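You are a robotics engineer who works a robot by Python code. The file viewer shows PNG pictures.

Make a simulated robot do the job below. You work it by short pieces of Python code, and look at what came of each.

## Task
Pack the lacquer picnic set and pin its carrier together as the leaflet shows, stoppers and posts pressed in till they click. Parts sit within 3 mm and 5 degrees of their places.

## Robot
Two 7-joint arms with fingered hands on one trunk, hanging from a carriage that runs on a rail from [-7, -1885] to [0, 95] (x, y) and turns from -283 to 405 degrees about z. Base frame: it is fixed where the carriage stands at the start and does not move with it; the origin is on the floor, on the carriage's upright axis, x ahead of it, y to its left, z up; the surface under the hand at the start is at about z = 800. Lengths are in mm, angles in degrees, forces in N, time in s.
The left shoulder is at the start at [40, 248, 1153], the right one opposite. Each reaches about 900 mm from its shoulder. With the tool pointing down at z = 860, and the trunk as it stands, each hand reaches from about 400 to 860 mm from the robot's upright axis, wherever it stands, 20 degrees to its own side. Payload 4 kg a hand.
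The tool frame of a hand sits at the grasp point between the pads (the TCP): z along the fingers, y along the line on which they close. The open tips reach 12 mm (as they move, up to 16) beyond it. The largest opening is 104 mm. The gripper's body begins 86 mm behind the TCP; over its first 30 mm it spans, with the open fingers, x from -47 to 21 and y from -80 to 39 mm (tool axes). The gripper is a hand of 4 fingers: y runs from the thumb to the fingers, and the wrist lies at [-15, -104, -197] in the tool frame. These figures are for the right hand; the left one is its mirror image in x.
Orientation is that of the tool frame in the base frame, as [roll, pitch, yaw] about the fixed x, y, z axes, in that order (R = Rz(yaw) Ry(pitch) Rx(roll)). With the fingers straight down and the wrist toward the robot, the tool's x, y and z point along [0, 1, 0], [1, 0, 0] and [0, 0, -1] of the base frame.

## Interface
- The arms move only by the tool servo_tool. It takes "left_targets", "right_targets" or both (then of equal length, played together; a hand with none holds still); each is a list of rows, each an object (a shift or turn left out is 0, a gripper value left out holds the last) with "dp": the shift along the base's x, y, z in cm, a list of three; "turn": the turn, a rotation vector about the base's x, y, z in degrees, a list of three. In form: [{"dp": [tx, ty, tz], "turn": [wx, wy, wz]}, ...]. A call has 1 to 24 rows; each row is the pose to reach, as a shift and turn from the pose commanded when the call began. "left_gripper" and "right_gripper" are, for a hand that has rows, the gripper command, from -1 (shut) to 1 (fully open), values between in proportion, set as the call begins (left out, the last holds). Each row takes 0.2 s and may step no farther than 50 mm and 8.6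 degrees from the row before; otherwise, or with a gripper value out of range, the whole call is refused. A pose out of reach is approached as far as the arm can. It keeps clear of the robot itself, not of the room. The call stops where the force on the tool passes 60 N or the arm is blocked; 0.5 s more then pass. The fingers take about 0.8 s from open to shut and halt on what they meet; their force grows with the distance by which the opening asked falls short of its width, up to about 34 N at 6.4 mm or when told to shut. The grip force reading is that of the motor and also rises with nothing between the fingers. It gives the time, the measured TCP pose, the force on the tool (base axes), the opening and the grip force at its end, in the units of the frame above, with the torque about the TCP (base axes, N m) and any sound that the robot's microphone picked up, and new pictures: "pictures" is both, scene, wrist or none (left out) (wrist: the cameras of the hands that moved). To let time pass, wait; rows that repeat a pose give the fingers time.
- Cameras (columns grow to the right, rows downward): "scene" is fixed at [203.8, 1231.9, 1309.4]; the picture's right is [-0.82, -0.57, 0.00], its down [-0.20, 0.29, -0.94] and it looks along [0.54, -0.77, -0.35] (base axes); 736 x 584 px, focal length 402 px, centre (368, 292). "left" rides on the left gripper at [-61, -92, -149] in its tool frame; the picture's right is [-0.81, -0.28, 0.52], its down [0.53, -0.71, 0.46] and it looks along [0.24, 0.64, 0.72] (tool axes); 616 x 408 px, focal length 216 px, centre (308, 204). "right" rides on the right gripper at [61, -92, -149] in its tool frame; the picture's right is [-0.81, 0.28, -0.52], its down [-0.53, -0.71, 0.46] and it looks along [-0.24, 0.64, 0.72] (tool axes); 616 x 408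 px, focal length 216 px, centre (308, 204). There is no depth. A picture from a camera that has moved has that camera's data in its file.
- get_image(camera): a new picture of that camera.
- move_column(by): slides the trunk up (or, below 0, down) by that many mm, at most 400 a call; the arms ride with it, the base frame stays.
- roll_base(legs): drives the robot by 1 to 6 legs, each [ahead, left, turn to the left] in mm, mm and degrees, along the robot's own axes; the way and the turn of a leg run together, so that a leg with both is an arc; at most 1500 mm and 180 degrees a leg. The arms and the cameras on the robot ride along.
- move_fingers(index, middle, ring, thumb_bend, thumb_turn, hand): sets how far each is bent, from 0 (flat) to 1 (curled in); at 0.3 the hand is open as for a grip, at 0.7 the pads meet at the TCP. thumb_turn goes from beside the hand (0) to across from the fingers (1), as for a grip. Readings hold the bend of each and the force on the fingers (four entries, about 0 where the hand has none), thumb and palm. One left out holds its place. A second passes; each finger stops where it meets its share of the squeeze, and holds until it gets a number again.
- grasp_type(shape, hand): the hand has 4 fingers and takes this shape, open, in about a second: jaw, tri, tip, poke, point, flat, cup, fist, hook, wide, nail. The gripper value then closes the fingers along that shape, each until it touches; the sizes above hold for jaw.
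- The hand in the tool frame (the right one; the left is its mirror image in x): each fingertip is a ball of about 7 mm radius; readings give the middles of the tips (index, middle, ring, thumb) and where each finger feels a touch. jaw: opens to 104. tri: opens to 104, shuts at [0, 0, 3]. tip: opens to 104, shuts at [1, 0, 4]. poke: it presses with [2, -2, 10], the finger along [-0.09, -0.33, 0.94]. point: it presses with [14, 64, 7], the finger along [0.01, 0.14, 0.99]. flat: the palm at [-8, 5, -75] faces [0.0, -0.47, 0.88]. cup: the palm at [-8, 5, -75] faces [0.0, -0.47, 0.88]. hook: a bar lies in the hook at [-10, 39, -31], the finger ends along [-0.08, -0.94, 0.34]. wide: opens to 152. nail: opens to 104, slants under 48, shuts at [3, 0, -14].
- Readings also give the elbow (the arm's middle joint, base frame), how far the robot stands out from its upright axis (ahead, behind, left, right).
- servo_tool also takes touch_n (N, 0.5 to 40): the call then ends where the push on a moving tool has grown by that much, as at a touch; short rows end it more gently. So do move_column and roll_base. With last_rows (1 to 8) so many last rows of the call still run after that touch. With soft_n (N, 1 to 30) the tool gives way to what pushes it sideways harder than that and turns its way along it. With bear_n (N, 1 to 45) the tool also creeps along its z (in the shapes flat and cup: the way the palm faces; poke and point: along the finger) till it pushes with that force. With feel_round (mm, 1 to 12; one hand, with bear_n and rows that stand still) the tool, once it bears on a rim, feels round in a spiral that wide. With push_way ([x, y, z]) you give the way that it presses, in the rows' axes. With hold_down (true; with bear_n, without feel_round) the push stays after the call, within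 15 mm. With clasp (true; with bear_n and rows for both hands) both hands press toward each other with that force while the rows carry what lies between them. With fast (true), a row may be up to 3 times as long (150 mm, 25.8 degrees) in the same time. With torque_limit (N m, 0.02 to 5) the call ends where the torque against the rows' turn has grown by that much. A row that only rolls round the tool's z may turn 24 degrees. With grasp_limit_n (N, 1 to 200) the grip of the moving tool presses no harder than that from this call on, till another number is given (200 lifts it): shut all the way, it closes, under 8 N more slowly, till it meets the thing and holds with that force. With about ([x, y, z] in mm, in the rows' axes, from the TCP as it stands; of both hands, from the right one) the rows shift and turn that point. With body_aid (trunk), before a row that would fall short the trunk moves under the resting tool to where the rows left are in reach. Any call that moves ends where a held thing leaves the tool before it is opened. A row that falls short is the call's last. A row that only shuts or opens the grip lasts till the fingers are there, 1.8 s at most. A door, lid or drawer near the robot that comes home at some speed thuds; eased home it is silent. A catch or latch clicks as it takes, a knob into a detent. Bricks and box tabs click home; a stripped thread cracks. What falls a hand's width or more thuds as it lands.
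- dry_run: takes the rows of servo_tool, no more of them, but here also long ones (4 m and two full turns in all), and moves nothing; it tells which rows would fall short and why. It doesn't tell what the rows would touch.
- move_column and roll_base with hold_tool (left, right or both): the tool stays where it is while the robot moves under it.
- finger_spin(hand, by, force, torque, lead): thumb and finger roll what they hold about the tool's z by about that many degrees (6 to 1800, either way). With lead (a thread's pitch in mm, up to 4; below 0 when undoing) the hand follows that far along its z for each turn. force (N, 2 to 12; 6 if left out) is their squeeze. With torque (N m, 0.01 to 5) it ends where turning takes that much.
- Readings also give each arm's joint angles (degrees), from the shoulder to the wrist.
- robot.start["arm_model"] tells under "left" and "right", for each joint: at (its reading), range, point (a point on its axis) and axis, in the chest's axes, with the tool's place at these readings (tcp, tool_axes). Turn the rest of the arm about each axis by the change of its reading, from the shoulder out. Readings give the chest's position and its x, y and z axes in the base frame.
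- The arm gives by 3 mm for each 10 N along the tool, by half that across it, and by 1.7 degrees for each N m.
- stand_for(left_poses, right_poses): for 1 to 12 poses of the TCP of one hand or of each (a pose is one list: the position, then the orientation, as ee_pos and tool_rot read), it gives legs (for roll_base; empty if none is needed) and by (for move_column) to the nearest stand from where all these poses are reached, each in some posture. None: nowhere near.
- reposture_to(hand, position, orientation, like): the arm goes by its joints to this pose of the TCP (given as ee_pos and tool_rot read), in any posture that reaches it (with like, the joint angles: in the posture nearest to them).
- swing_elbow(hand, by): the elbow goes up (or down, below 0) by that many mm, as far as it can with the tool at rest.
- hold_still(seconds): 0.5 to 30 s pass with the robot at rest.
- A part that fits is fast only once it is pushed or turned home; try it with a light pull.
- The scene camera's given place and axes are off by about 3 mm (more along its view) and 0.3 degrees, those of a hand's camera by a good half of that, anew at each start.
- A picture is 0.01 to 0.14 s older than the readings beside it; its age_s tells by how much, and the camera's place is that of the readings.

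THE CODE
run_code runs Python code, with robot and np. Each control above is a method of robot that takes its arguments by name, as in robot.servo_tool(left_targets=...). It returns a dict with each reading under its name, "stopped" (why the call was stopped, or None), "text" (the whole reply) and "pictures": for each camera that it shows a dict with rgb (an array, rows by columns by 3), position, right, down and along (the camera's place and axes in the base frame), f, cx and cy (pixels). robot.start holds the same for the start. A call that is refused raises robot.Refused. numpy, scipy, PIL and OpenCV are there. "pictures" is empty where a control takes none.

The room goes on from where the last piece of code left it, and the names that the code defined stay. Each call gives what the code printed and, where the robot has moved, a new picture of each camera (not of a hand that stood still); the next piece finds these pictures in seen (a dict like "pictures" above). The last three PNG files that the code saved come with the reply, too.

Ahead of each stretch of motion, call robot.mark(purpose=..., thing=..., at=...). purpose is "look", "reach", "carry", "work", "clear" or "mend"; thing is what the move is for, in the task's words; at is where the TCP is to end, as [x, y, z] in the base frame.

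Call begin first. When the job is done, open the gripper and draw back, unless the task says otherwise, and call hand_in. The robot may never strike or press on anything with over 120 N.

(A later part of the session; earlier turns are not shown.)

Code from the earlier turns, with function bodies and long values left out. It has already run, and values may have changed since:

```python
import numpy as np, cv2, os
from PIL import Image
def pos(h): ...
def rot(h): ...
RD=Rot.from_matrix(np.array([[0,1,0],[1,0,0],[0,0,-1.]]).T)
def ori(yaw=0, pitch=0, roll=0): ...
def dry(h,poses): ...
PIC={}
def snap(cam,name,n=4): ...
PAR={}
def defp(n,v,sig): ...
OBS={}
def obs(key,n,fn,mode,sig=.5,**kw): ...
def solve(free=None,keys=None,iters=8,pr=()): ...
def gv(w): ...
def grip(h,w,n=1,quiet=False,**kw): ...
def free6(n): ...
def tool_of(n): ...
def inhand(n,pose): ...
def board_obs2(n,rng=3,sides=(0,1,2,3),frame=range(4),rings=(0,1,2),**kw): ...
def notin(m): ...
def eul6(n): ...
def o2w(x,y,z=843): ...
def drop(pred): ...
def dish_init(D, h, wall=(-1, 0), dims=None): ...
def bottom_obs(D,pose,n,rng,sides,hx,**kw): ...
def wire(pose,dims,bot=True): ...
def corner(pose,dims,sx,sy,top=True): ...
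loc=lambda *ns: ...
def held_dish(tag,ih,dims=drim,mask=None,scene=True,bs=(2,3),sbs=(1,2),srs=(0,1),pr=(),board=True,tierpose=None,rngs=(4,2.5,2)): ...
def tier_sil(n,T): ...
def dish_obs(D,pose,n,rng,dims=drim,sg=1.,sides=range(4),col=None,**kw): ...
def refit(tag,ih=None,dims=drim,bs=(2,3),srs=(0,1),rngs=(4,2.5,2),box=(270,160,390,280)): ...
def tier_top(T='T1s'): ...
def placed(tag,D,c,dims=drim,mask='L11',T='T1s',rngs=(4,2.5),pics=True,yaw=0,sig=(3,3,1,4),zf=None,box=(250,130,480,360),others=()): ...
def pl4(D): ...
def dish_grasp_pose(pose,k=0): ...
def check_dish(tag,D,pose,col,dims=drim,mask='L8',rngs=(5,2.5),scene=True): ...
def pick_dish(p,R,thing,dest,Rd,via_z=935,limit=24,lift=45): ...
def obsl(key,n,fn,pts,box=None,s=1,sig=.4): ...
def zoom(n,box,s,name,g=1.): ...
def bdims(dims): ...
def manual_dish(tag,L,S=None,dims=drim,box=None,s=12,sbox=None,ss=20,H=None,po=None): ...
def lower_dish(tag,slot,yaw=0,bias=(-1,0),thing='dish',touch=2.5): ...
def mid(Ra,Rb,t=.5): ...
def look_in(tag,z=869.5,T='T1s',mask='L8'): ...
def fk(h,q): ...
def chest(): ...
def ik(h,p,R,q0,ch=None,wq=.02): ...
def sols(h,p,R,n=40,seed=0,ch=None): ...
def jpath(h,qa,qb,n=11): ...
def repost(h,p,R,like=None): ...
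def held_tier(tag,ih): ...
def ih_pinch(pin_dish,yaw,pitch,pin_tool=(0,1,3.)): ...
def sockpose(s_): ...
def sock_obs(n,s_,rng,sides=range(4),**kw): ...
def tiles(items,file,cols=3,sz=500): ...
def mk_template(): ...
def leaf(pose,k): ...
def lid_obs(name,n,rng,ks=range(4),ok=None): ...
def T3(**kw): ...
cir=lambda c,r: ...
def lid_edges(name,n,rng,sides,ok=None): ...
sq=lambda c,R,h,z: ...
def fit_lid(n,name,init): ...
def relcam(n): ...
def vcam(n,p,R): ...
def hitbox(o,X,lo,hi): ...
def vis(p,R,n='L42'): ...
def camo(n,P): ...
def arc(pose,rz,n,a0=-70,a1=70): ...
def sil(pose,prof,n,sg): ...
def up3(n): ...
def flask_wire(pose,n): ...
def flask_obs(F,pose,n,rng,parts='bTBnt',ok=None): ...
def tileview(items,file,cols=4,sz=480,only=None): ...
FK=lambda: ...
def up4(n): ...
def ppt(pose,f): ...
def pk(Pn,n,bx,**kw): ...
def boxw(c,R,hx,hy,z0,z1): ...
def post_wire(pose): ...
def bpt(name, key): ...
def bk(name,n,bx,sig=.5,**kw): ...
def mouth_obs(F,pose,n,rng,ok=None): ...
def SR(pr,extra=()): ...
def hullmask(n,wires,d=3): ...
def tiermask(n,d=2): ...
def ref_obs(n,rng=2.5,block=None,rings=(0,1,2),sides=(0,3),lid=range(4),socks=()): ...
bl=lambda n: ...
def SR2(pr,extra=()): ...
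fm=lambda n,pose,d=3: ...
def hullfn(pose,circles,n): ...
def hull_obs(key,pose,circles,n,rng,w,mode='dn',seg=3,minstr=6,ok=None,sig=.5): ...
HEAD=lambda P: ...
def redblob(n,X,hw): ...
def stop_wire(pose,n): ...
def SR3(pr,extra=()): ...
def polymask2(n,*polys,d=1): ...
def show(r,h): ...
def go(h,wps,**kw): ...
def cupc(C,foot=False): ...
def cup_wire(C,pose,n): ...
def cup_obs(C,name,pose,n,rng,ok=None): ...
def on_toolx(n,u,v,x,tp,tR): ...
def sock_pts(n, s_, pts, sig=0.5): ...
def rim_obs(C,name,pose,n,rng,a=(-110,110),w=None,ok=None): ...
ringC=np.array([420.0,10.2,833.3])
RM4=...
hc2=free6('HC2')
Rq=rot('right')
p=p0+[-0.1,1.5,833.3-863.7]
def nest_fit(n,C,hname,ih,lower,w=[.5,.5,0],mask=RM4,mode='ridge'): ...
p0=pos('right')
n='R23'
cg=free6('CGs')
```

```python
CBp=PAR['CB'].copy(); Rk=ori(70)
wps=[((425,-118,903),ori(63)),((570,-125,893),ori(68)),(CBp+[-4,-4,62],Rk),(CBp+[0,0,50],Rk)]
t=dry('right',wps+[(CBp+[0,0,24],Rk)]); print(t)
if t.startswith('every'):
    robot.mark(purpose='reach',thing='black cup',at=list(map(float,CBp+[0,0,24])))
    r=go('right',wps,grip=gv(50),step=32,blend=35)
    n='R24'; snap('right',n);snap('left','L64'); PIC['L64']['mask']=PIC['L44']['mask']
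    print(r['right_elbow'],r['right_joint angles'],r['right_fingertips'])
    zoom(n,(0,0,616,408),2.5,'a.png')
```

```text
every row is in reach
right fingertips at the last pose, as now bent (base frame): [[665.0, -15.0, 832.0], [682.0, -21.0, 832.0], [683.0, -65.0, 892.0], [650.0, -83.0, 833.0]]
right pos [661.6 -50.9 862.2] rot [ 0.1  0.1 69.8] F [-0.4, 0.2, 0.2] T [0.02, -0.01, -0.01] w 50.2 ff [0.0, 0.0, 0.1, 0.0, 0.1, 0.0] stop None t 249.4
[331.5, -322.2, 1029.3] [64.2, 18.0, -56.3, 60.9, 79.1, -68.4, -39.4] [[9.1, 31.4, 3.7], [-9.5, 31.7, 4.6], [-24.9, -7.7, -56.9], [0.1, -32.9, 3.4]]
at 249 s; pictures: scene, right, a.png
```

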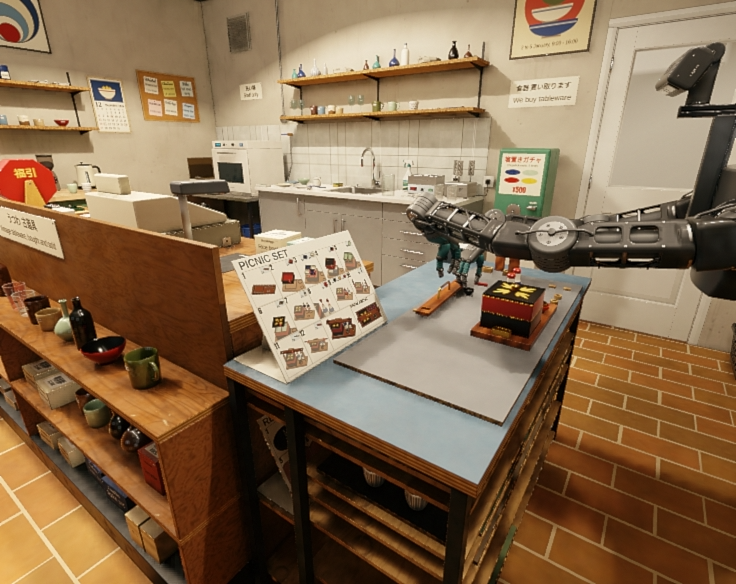

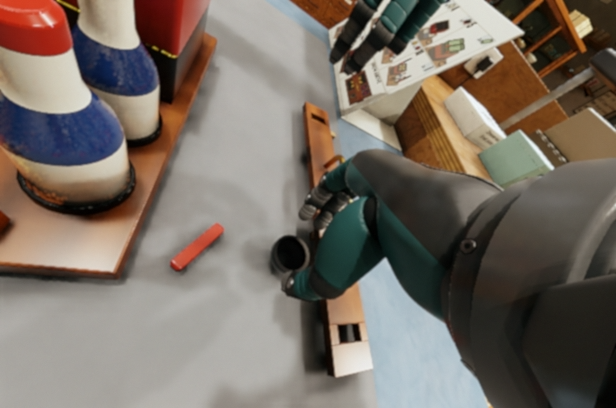

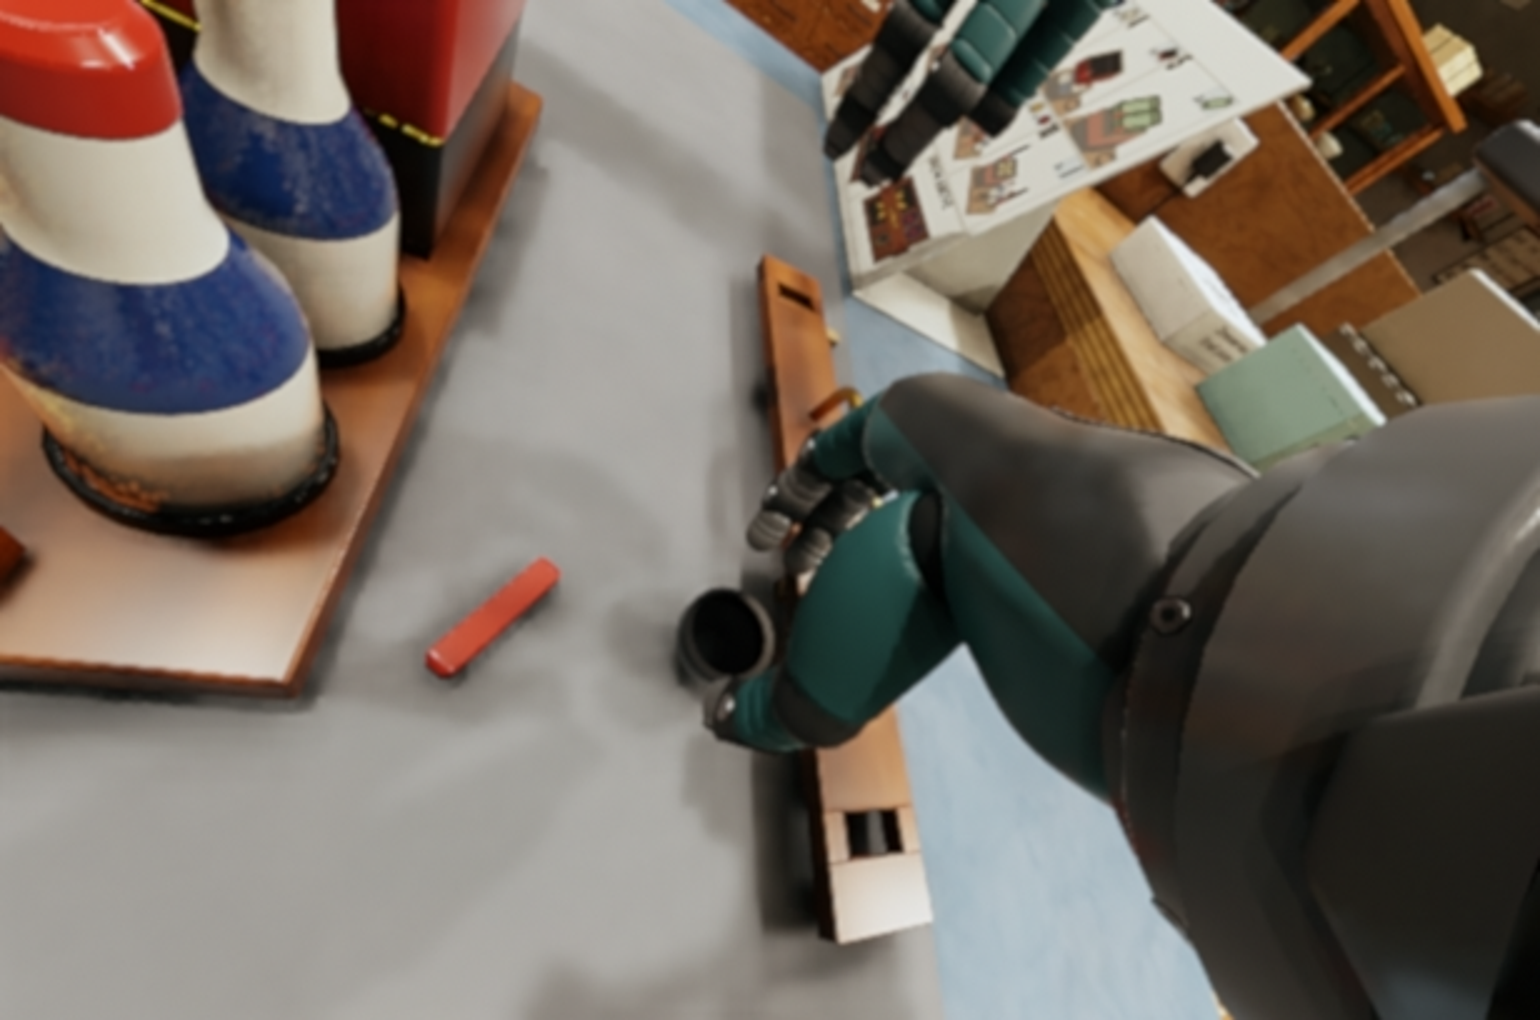

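```python
n='R24'; PIC[n]['mask']=PIC['R2']['mask']
bk('BAR',n,(0,0,2.5,0,0),sig=.7,cRf=(932,919),cRn=(838,942),iRn=(844,811),iRf=(897,808),oRn=(849,858),oRf=(904,851),cLn=(767,255),cLf=(820,281))
for F in ('FA','FB'): flask_obs('H'+F,up3(F),n,3,parts='TB' if F=='FB' else 'B',ok=None if F=='FB' else notin(fm(n,up3('FB'),3)))
for rng in (3,1.5):
    rim_obs('CB','CB',up3('CB'),'R14',rng,a=(-180,180),w=[.3,.4,.3]); rim_obs('CB','CB',up3('CB'),n,rng,a=(-180,180),w=[.3,.4,.3])
    solve(free=loc('CB','CBd',n,'BAR'),keys=[k for k in OBS if k[0] in('CBh','CBr') or k[1]==n or (k[0].startswith('BAR') and k[0][3]!='0')],pr=['CB','CBd','n_'+n,'BAR'])
tileview([(m,PAR['CB']+[0,0,12],30,cup_wire('CB',up3('CB'),m)) for m in (n,'R14','L37')],'a.png',cols=3,sz=600)
```

```text
CB [662.95 -50.43 813.31] +- [0.17 0.15 0.3 ]
CBd [18.3 23.5 16.3  8. ] +- [0.09 0.34 0.74 3.  ]
n_R24 [-0.29  0.14  0.64  0.07  0.18 -0.08] +- [0.1  0.16 0.16 0.06 0.07 0.05]
BAR [718.07  33.86 832.11   0.11   0.05   3.36] +- [0.15 0.1  0.26 0.1  0.62 0.05]
bad [('BARiRn', 'R6', -0.36, 0.96), ('HFBbb', 'R24', -0.89, 0.91), ('CBr', 'R24', -0.75, 1.43)]
CB [662.98 -50.54 813.31] +- [0.17 0.15 0.3 ]
CBd [18.29 23.48 16.19  8.  ] +- [0.09 0.34 0.74 3.  ]
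n_R24 [-0.3   0.22  0.63  0.08  0.16 -0.07] +- [0.1  0.17 0.16 0.06 0.07 0.05]
BAR [718.06  33.88 832.12   0.12   0.04   3.37] +- [0.15 0.1  0.26 0.1  0.62 0.05]
bad [('BARiRn', 'R6', -0.36, 0.96), ('HFBbb', 'R24', -0.87, 0.9)]
at 249 s; pictures: a.png
```

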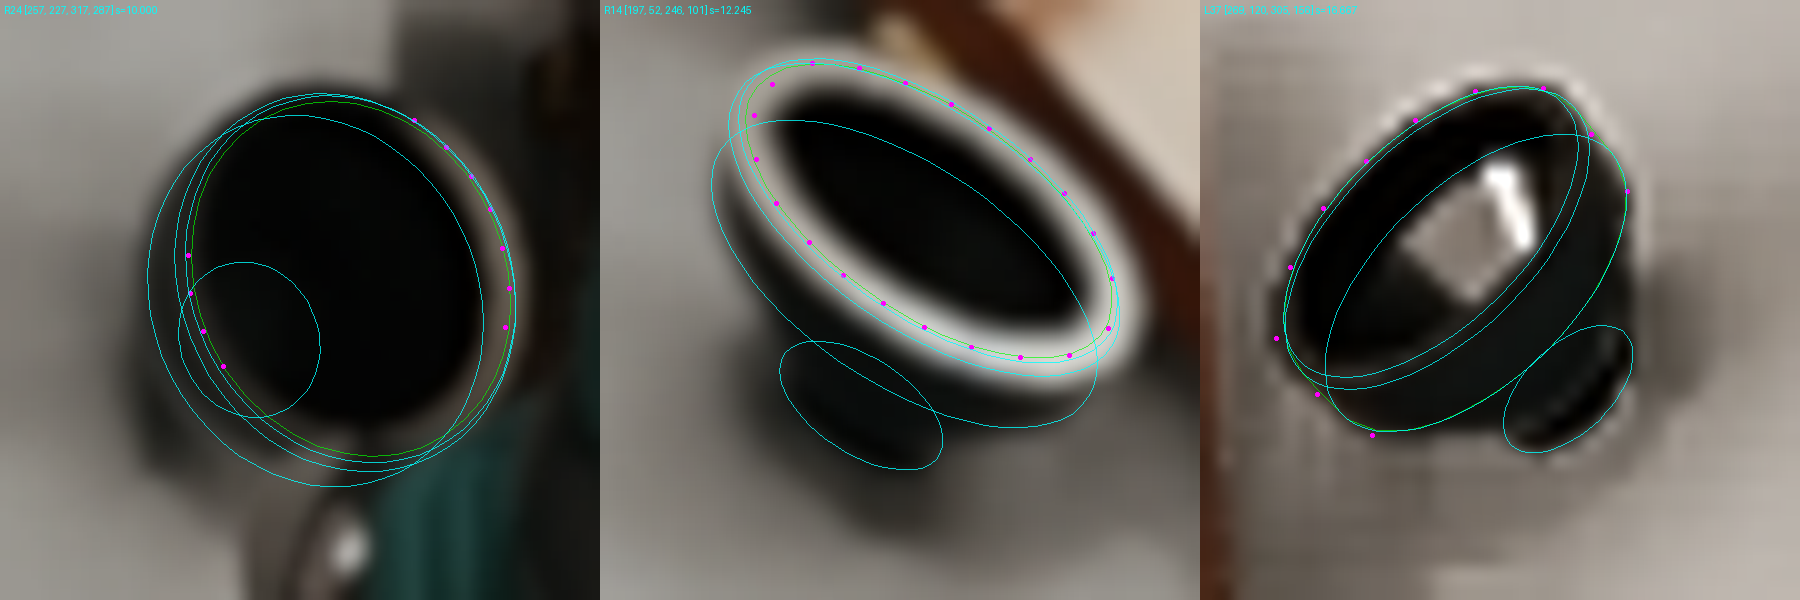

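```python
CBp=PAR['CB'].copy()
pg=CBp+[0,0,21.3]-Rk.apply([-0.3,0.2,3.6])-PAR['n_R24'][:3]
r=go('right',[(pg+[0,0,12],Rk),(pg,Rk)],step=10,touch_n=2)
print(pos('right')-pg)
if not r['stopped']: r=grip('right',10,grasp_limit_n=7)
snap('right','R25')
ff=r['right_finger forces']
if min(ff[0],ff[1],ff[4])>1.:
    p0=pos('right'); dz=p0[2]-813.3; Rq=ori(62); hov=np.array([419.2,11.6,868+dz])
    robot.mark(purpose='carry',thing='black cup',at=[419.5,11.5,float(845+dz)])
    r=go('right',[(p0+[-5,-4,36],Rk),((570,-122,895),ori(68)),((424,-115,905),ori(63)),(hov+[-4,-22,14],Rq),(hov,Rq)],step=30,blend=35)
snap('right','R26')
A=[PIC[k]['rgb'][190:320,240:370] for k in ('R25','R26')]
Image.fromarray((255*(np.hstack(A)/255.)**.7).astype(np.uint8)).resize((130*2*7,130*7),Image.BICUBIC).save('b.png')
```

```text
right pos [663.2 -50.  835.3] rot [ 0.   0.1 70.2] F [-0.7, -0.4, -0.2] T [-0.01, -0.02, 0.02] w 50.2 ff [0.0, 0.0, 0.1, 0.0, 0.0, 0.0] stop None t 250.8
[ 0.3  0.8 -2.3]
right pos [663.3 -50.1 835.7] rot [ 0.   0.1 70.2] F [-0.2, -0.4, -0.1] T [-0.02, -0.01, -0.02] w 29.8 ff [3.3, 3.6, 0.0, 0.1, 6.6, 0.1] stop None t 252.1
   > left_mean force: [0.04, 0.18, 0.1]
   > right_mean force: [0.21, -0.1, 0.24]
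   > right_touch: [[6.7, 16.7, 4.6], [-7.5, 16.8, 3.7], -, [-0.3, -19.0, 2.9]]
   tips [[9.4, 21.5, 4.5], [-8.8, 21.8, 3.7], [-25.0, -6.3, -61.3], [-0.5, -24.2, 2.6]] gf 7.0
right pos [417.9  10.9 892.2] rot [-0.4 -0.2 62.2] F [0.2, 0.1, 0.1] T [-0.04, -0.02, 0.0] w 29.4 ff [3.3, 3.6, 0.1, 0.1, 6.5, 0.0] stop None t 255.8
   > right_touch: [[6.5, 17.1, 4.2], [-7.5, 16.4, 4.2], -, [-0.9, -18.9, 3.2]]
at 256 s; pictures: scene, right, b.png
```

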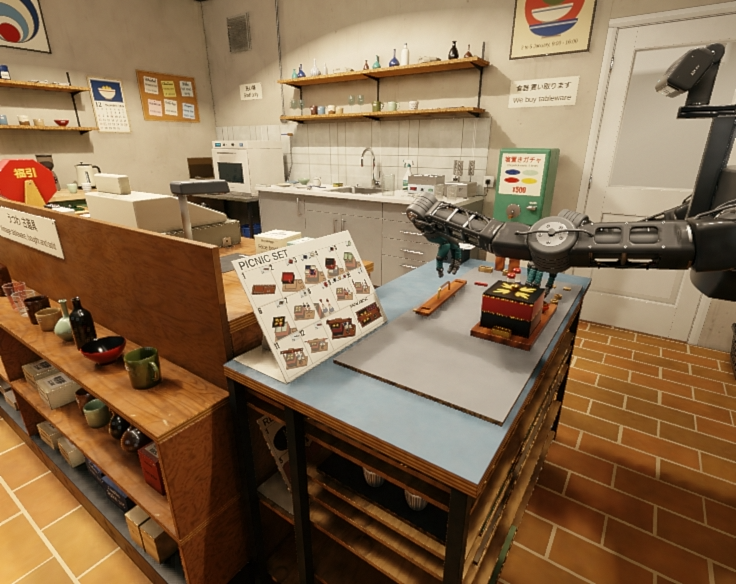

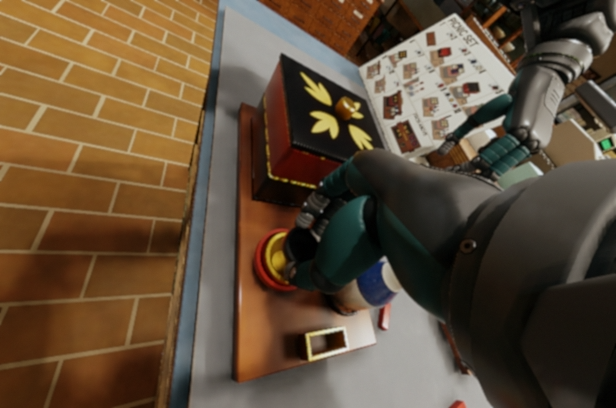

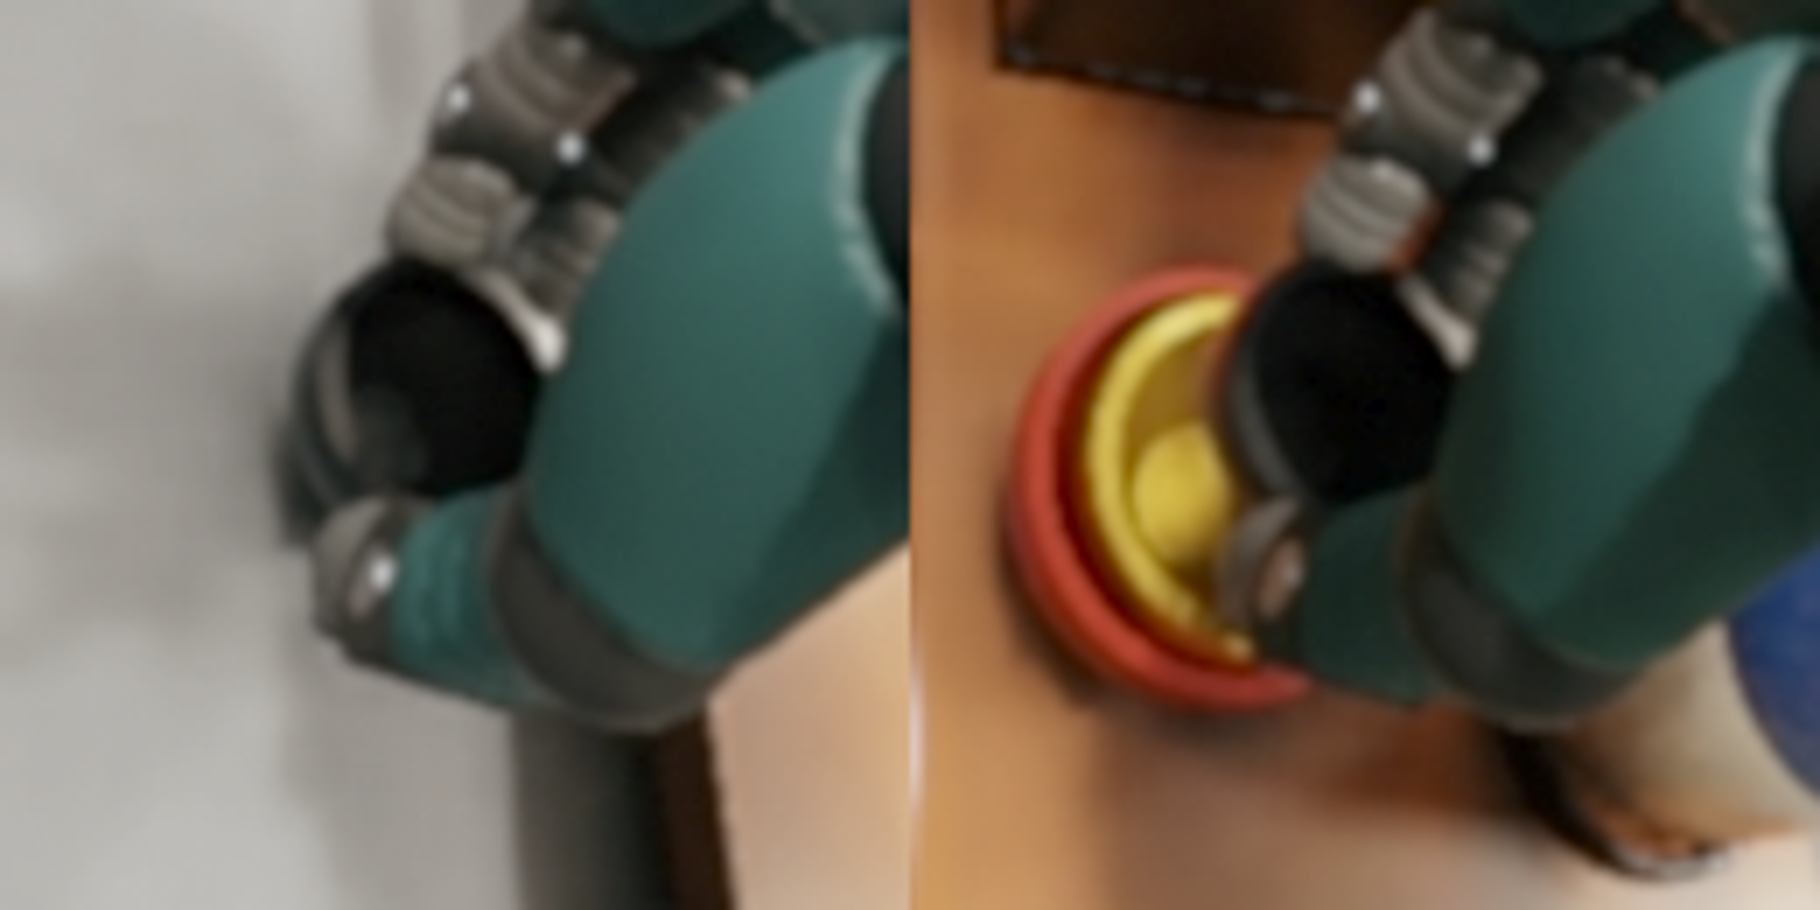

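```python
RM5=[(616,150),(560,158),(500,195),(380,148),(355,155),(325,175),(296,214),(296,225),(310,226),(320,238),(316,252),(313,259),(296,261),(284,265),(283,283),(308,294),(345,298),(385,262),(410,300),(446,325),(490,408),(616,408)]
defp('CGf',[419.8,11.2,837.6],[2,2,.3]); defp('CRg3',[419.1,11.4,833.2],[2,2,.2])
ihB=(np.array([-0.3,-0.4,dz+0.5]),RD.inv())
nest_fit('R26','CB','HC3',ihB,[('CG','CGf',[.3,.7,0]),('CR','CRg3',[1,-1,0])],w=[.3,.4,.3],mask=RM5)
print(tool_of('R26')[0])
```

```text
n_R26 [ 0.17  0.57  0.19 -0.01  0.07 -0.05] +- [0.16 0.13 0.14 0.06 0.07 0.06]
bad []
bad []
HC3 [418.08  12.66 869.68  -1.09   0.95  62.15] +- [0.64 0.59 0.49 1.27 1.17 0.  ]
CGf [420.01  10.14 837.6 ] +- [0.18 0.21 0.3 ]
CRg3 [419.6   11.   833.16] +- [0.13 0.13 0.2 ]
bad []
[418.1  11.5 892.4]
at 256 s; pictures: a.png
```

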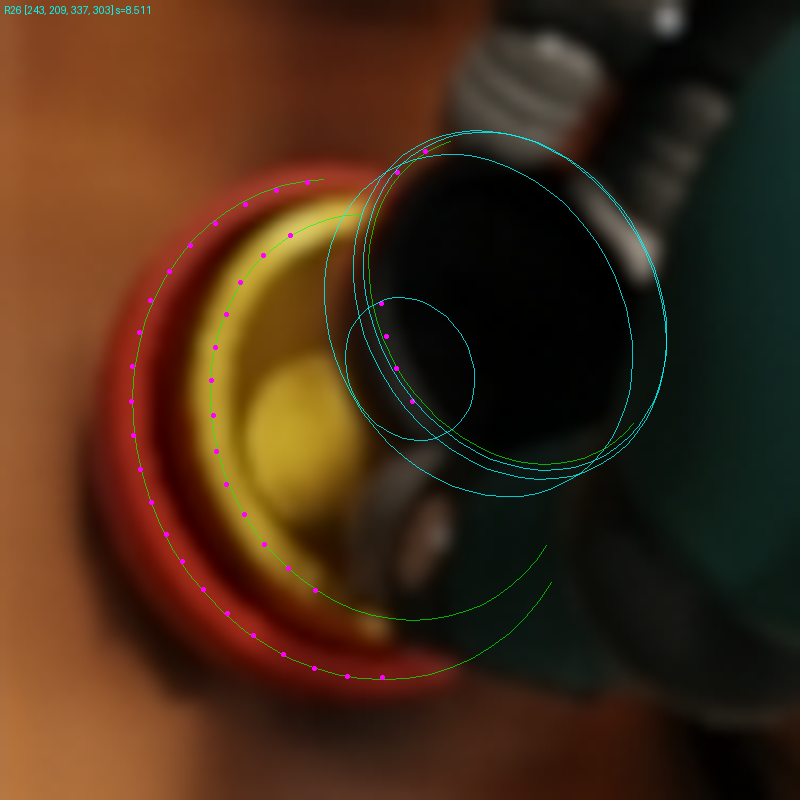

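```python
p0=pos('right'); Rq=rot('right'); p=p0+[1.6,-0.8,842-869.7]
r=go('right',[(p+[0,0,17],Rq),(p+[0,0,0],Rq)],step=3,touch_n=1.5)
print(pos('right')-p)
snap('right','R27')
defp('CGf2',PAR['CGf'],[2,2,.3]); defp('CRg4',PAR['CRg3'],[2,2,.2])
nest_fit('R27','CB','HC3b',(np.array([-0.1,-0.4,dz+0.3]),RD.inv()),[('CG','CGf2',[.3,.7,0]),('CR','CRg4',[1,-1,0])],w=[.3,.4,.3],mask=RM5)
print(tool_of('R27')[0])
```

```text
right pos [421.7  11.4 873.3] rot [-0.4 -0.2 62.2] F [-0.3, -0.4, 1.2] T [-0.02, -0.01, -0.02] w 29.4 ff [3.8, 4.0, 0.1, 0.1, 6.8, 0.1] stop stopped in row 9 (right hand): the force on the tool changed by as much as was asked; the commanded pose now lies on the row's line, as far along as the tool got t 258.1
   > right_touch: [[6.8, 16.9, 5.6], [-7.9, 16.8, 4.8], -, [-1.1, -19.7, 3.8]]
[2.2 1.3 8.8]
n_R27 [ 0.63 -1.15 -0.04 -0.02  0.06 -0.07] +- [0.16 0.13 0.13 0.06 0.07 0.07]
bad [('LIDsleaf3', 'R27', -0.66, 1.02)]
bad []
HC3b [422.34  10.07 850.58  -0.68   0.05  62.13] +- [0.67 0.72 0.49 1.23 1.17 0.  ]
CGf2 [421.32  11.24 837.58] +- [0.19 0.23 0.3 ]
CRg4 [419.78  11.29 833.13] +- [0.13 0.16 0.2 ]
bad []
[422.3  10.2 873.3]
at 258 s; pictures: scene, right, a.png
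```

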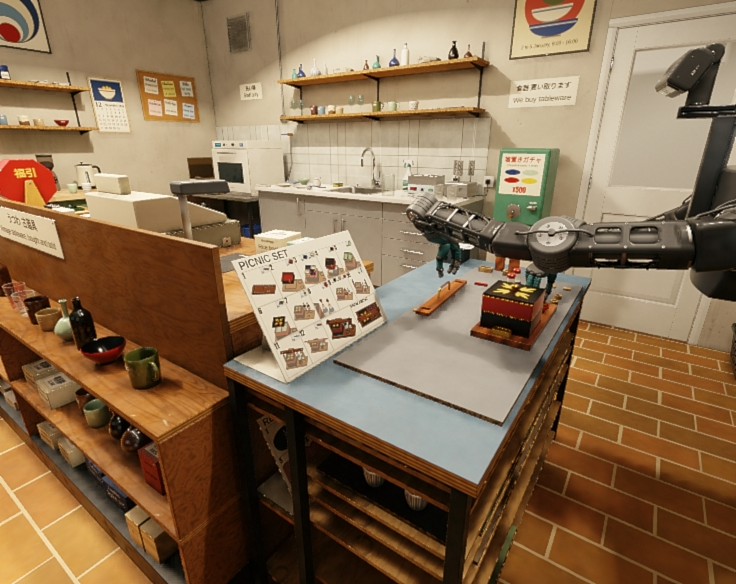

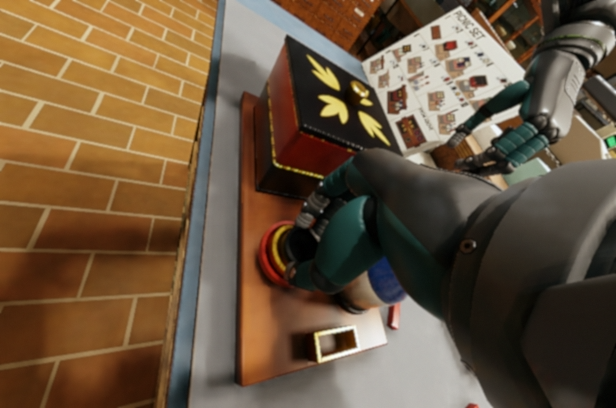

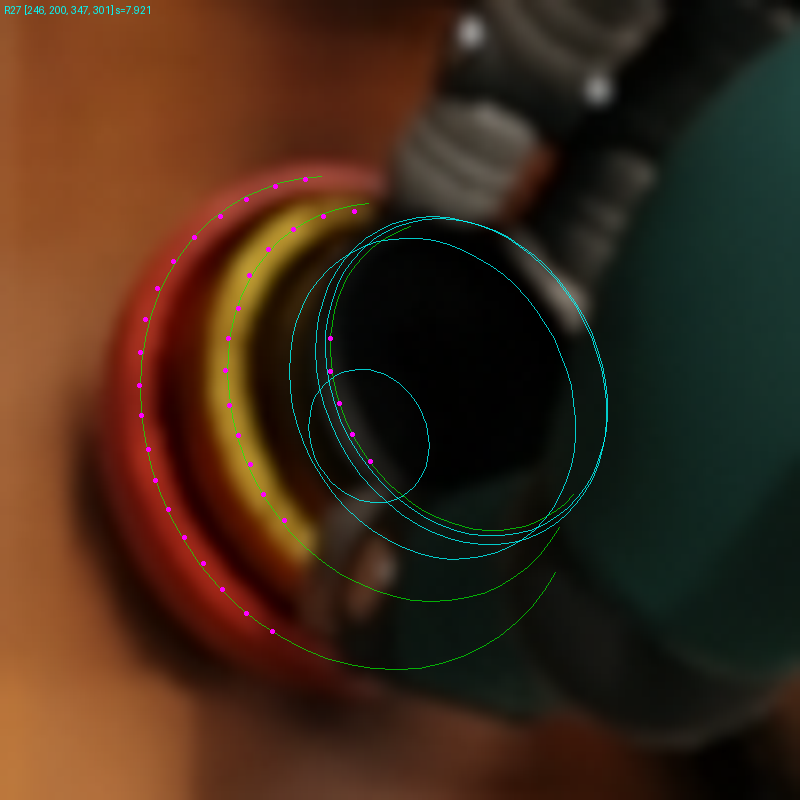

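```python
p0=pos('right')
r=go('right',[(p0+[-2.0,0.5,0.6],Rq)],step=3)
p0=pos('right')
robot.mark(purpose='clear',thing='black cup',at=list(map(float,p0+[-4,-45,34])))
r=grip('right',42)
r=go('right',[(p0+[0,0,22],Rq),(p0+[-4,-45,34],Rq)],step=24,blend=15)
n='R28'; snap('right',n); PIC[n]['mask']=PIC['R2']['mask']|PIC['R21']['mask']
lid_obs('LIDs',n,2.5,ks=[1,2,3]); board_obs2(n,rng=2.5,sides=(3,),frame=[],rings=())
solve(free=loc(n),keys=[k for k in OBS if k[1]==n],pr=['n_'+n])
defp('CBs',[420,11,843,0,0,0],[2,2,2,4,4,.001]); cb=free6('CBs'); defp('CGf3',PAR['CGf'],[2,2,.3]); defp('CRg5',PAR['CRg3'],[2,2,.2])
for rng in (3,1.5):
    rim_obs('CB','CBs',cb,n,rng,a=(-180,180),w=[-.3,0,1]); rim_obs('CG','CGf3',up3('CGf3'),n,rng,a=(-110,110),w=[.3,.7,-.5],ok=notin(hullmask(n,cup_wire('CB',cb,n),1))); rim_obs('CR','CRg5',up3('CRg5'),n,rng,a=(-110,110),w=[1,-1,0],ok=notin(hullmask(n,cup_wire('CG',up3('CGf3'),n),1)))
    solve(free=loc('CBs','CGf3','CRg5'),keys=[k for k in OBS if k[0] in('CBsr','CGf3r','CRg5r')],pr=['CBs','CGf3','CRg5'])
tileview([(n,ringC+[0,0,20],45,cup_wire('CB',cb,n)[:1])],'a.png',cols=1,sz=800); zoom(n,(230,170,330,270),8,'b.png',g=.7)
```

```text
right pos [419.4  11.2 874.4] rot [-0.4 -0.2 62.2] F [1.0, -0.5, 0.8] T [0.0, -0.03, 0.02] w 29.4 ff [3.5, 4.0, 0.0, 0.0, 6.5, 0.1] stop None t 258.6
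   > right_touch: [[6.8, 16.7, 3.9], [-7.9, 17.1, 4.5], -, [-1.1, -18.1, 2.8]]
right pos [419.6  11.  874.3] rot [-0.4 -0.2 62.2] F [0.1, 0.3, -0.4] T [0.02, 0.01, -0.02] w 41.6 ff [0.0, 0.0, 0.0, 0.0, 0.1, 0.0] stop None t 259.7
   > left_mean force: [-0.04, 0.11, -0.04]
   > right_mean force: [0.01, -0.04, 0.27]
   tips [[9.3, 28.4, 4.3], [-8.9, 29.2, 4.7], [-24.8, -7.4, -56.5], [0.4, -30.8, 2.6]] gf 0.1
right pos [414.8 -31.7 909.1] rot [-0.3 -0.3 62.2] F [0.2, 0.2, -0.5] T [0.0, 0.01, 0.01] w 41.3 ff [0.1, 0.0, 0.1, 0.0, 0.1, 0.0] stop None t 261.0
n_R28 [ 1.1   0.53 -0.58 -0.05  0.05 -0.05] +- [0.28 0.19 0.21 0.07 0.08 0.07]
bad []
CBs [421.43  13.15 845.74   6.55  -3.57   0.  ] +- [1.04 1.04 1.32 1.29 1.81 0.  ]
CGf3 [420.58  10.97 837.56] +- [0.22 0.2  0.29]
CRg5 [419.66  11.67 833.1 ] +- [0.17 0.16 0.2 ]
bad []
CBs [421.67  13.02 845.81   6.36  -4.21   0.  ] +- [1.19 1.06 1.25 1.71 1.89 0.  ]
CGf3 [420.59  10.93 837.56] +- [0.2  0.19 0.29]
CRg5 [419.63  11.68 833.1 ] +- [0.17 0.16 0.2 ]
bad []
at 261 s; pictures: scene, right, a.png, b.png
```

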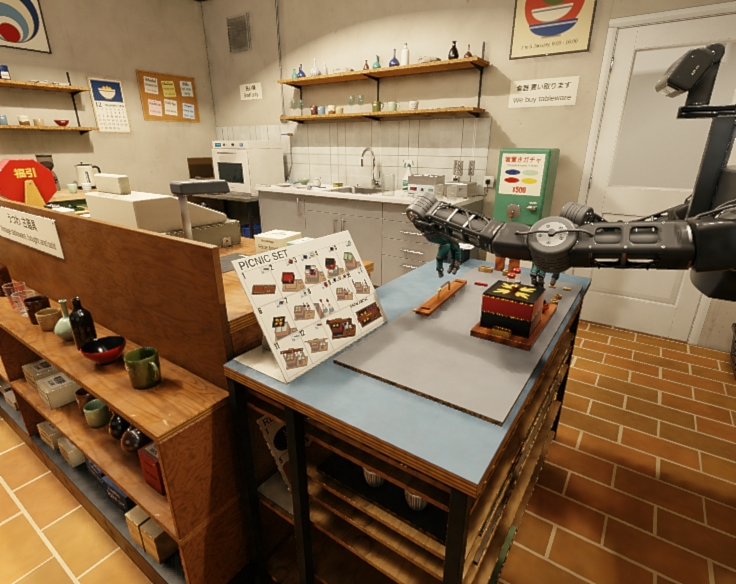

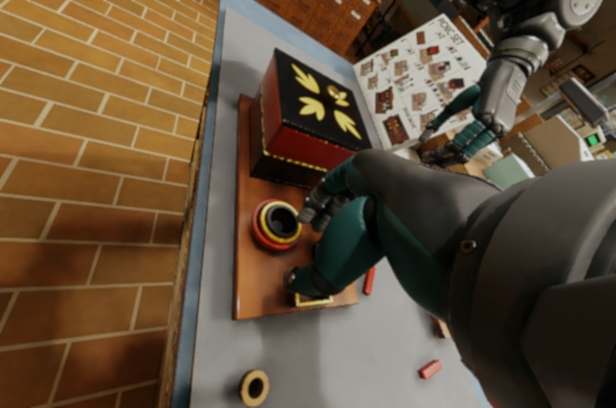

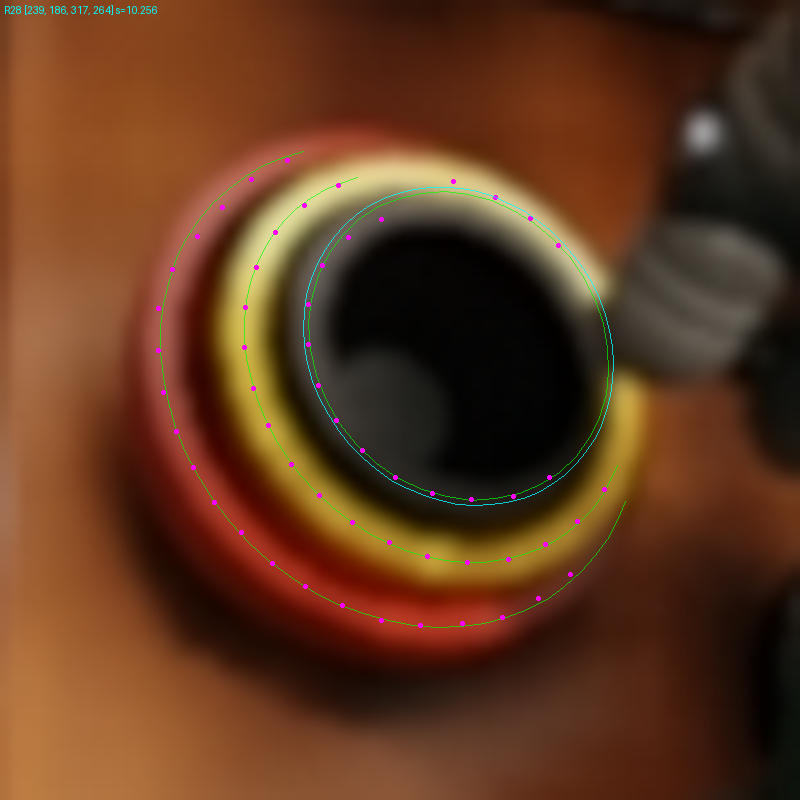

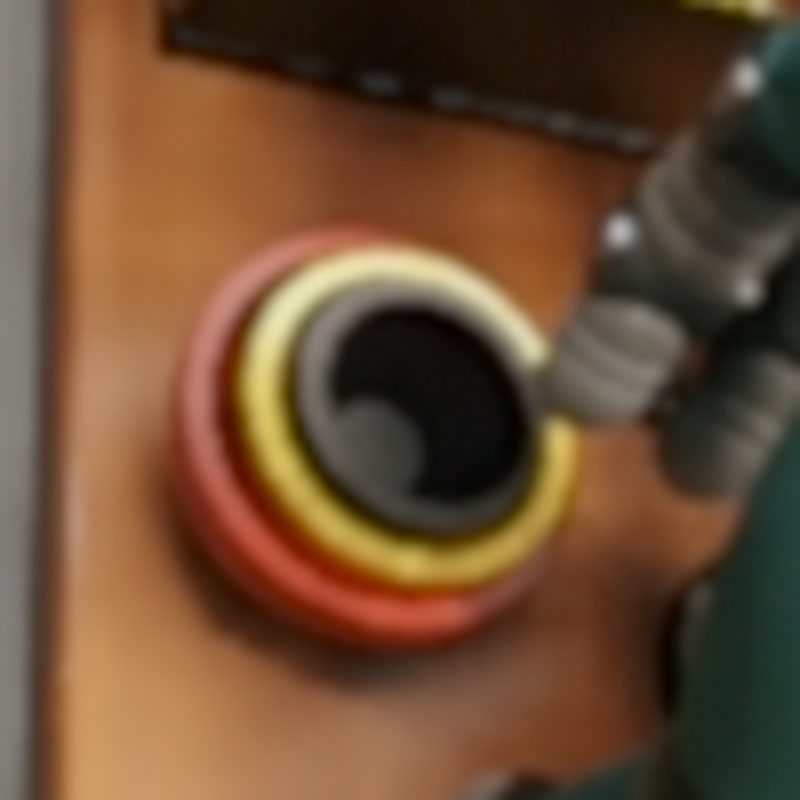

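```python
defp('CBi',[15.0],[1.]); q=dict(PIC[n]); 
defp('CBs',[420.3,10.8,843,0,0,0],[2,2,1.5,4,4,.001])
OBS.pop(('CBsr',n))
PIC['R28g']=dict(PIC[n]); PIC['R28g']['rgb']=(255*(PIC[n]['rgb']/255.)**.5).astype(np.uint8)
inn=lambda pose,m:arc(pose,lambda P:(P['CBi'][0],P['CBd'][1]),m,-180,180)
for rng in (2.5,1.5):
    keep=PIC[n]['rgb']; PIC[n]['rgb']=PIC['R28g']['rgb']; mk=PIC[n].pop('mask')
    obs('CBsi',n,inn(cb,n),'up',side=lambda X:(X-X.mean(0))/15,w=[0,0,1],rng=rng,seg=4,minstr=4,sig=.4)
    rim_obs('CB','CBs',cb,n,rng,a=(-100,100),w=[-.5,0,1])
    PIC[n]['rgb']=keep; PIC[n]['mask']=mk
    solve(free=loc('CBs','CBi'),keys=[k for k in OBS if k[0] in('CBsi','CBsr')],pr=['CBs','CBi'])
del PIC['R28g']
tileview([(n,ringC+[0,0,20],45,[])],'a.png',cols=1,sz=800)
```

```text
CBs [421.25  10.91 843.02   1.01  -1.98  -0.  ] +- [0.84 0.8  1.1  1.22 1.18 0.  ]
CBi [14.69] +- [0.16]
bad []
CBs [421.37  10.72 843.14   0.71  -2.32  -0.  ] +- [0.84 0.8  1.1  1.24 1.22 0.  ]
CBi [14.71] +- [0.16]
bad []
at 261 s; pictures: a.png
```

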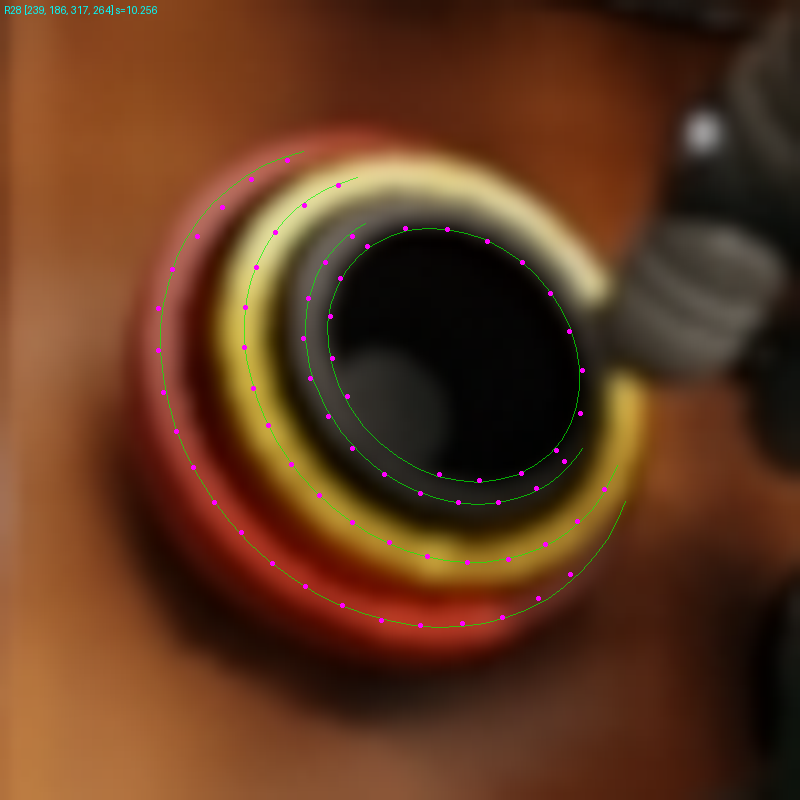

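```python
tiles([(n,(584,-51,817),34) for n in ['R24','R14','L38','L44','R1']]+[(n,(666,-181,817),34) for n in ['R6','R3','L38','R19','R14']],'a.png',cols=5,sz=390)
tiles([('R6',PAR['PB'][:3]+[0,0,135],40),('R19',PAR['PA'][:3]+[0,0,135],40),('L49',PAR['PA'][:3]+[0,0,135],40),('R1',PAR['PA'][:3]+[0,0,135],40),('R6',PAR['PB'][:3]+[0,0,20],45),('R19',PAR['PA'][:3]+[0,0,20],45),('L63',PAR['PA'][:3]+[0,0,20],45),('R6',PAR['PA'][:3]+[0,0,20],45)],'b.png',cols=4,sz=480)
```

```text
R24 [160, 208, 239, 287] 4.936708860759493
R14 [124, 60, 193, 129] 5.6521739130434785
L38 [298, 79, 344, 125] 8.478260869565217
L44 [315, 147, 352, 184] 10.54054054054054
R1 [124, 254, 169, 299] 8.666666666666666
R6 [70, 233, 143, 306] 5.342465753424658
R3 [126, 380, 224, 478] 3.979591836734694
L38 [256, 74, 290, 108] 11.470588235294118
R19 [187, 54, 237, 104] 7.8
R14 [266, 137, 317, 188] 7.647058823529412
R6 [362, 317, 454, 409] 5.217391304347826
R19 [284, 34, 386, 136] 4.705882352941177
L49 [227, 61, 262, 96] 13.714285714285714
R1 [312, 313, 370, 371] 8.275862068965518
R6 [293, 320, 365, 392] 6.666666666666667
R19 [236, 131, 313, 208] 6.233766233766234
L63 [260, 101, 294, 135] 14.117647058823529
R6 [140, 377, 252, 489] 4.285714285714286
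at 261 s; pictures: a.png, b.png
```

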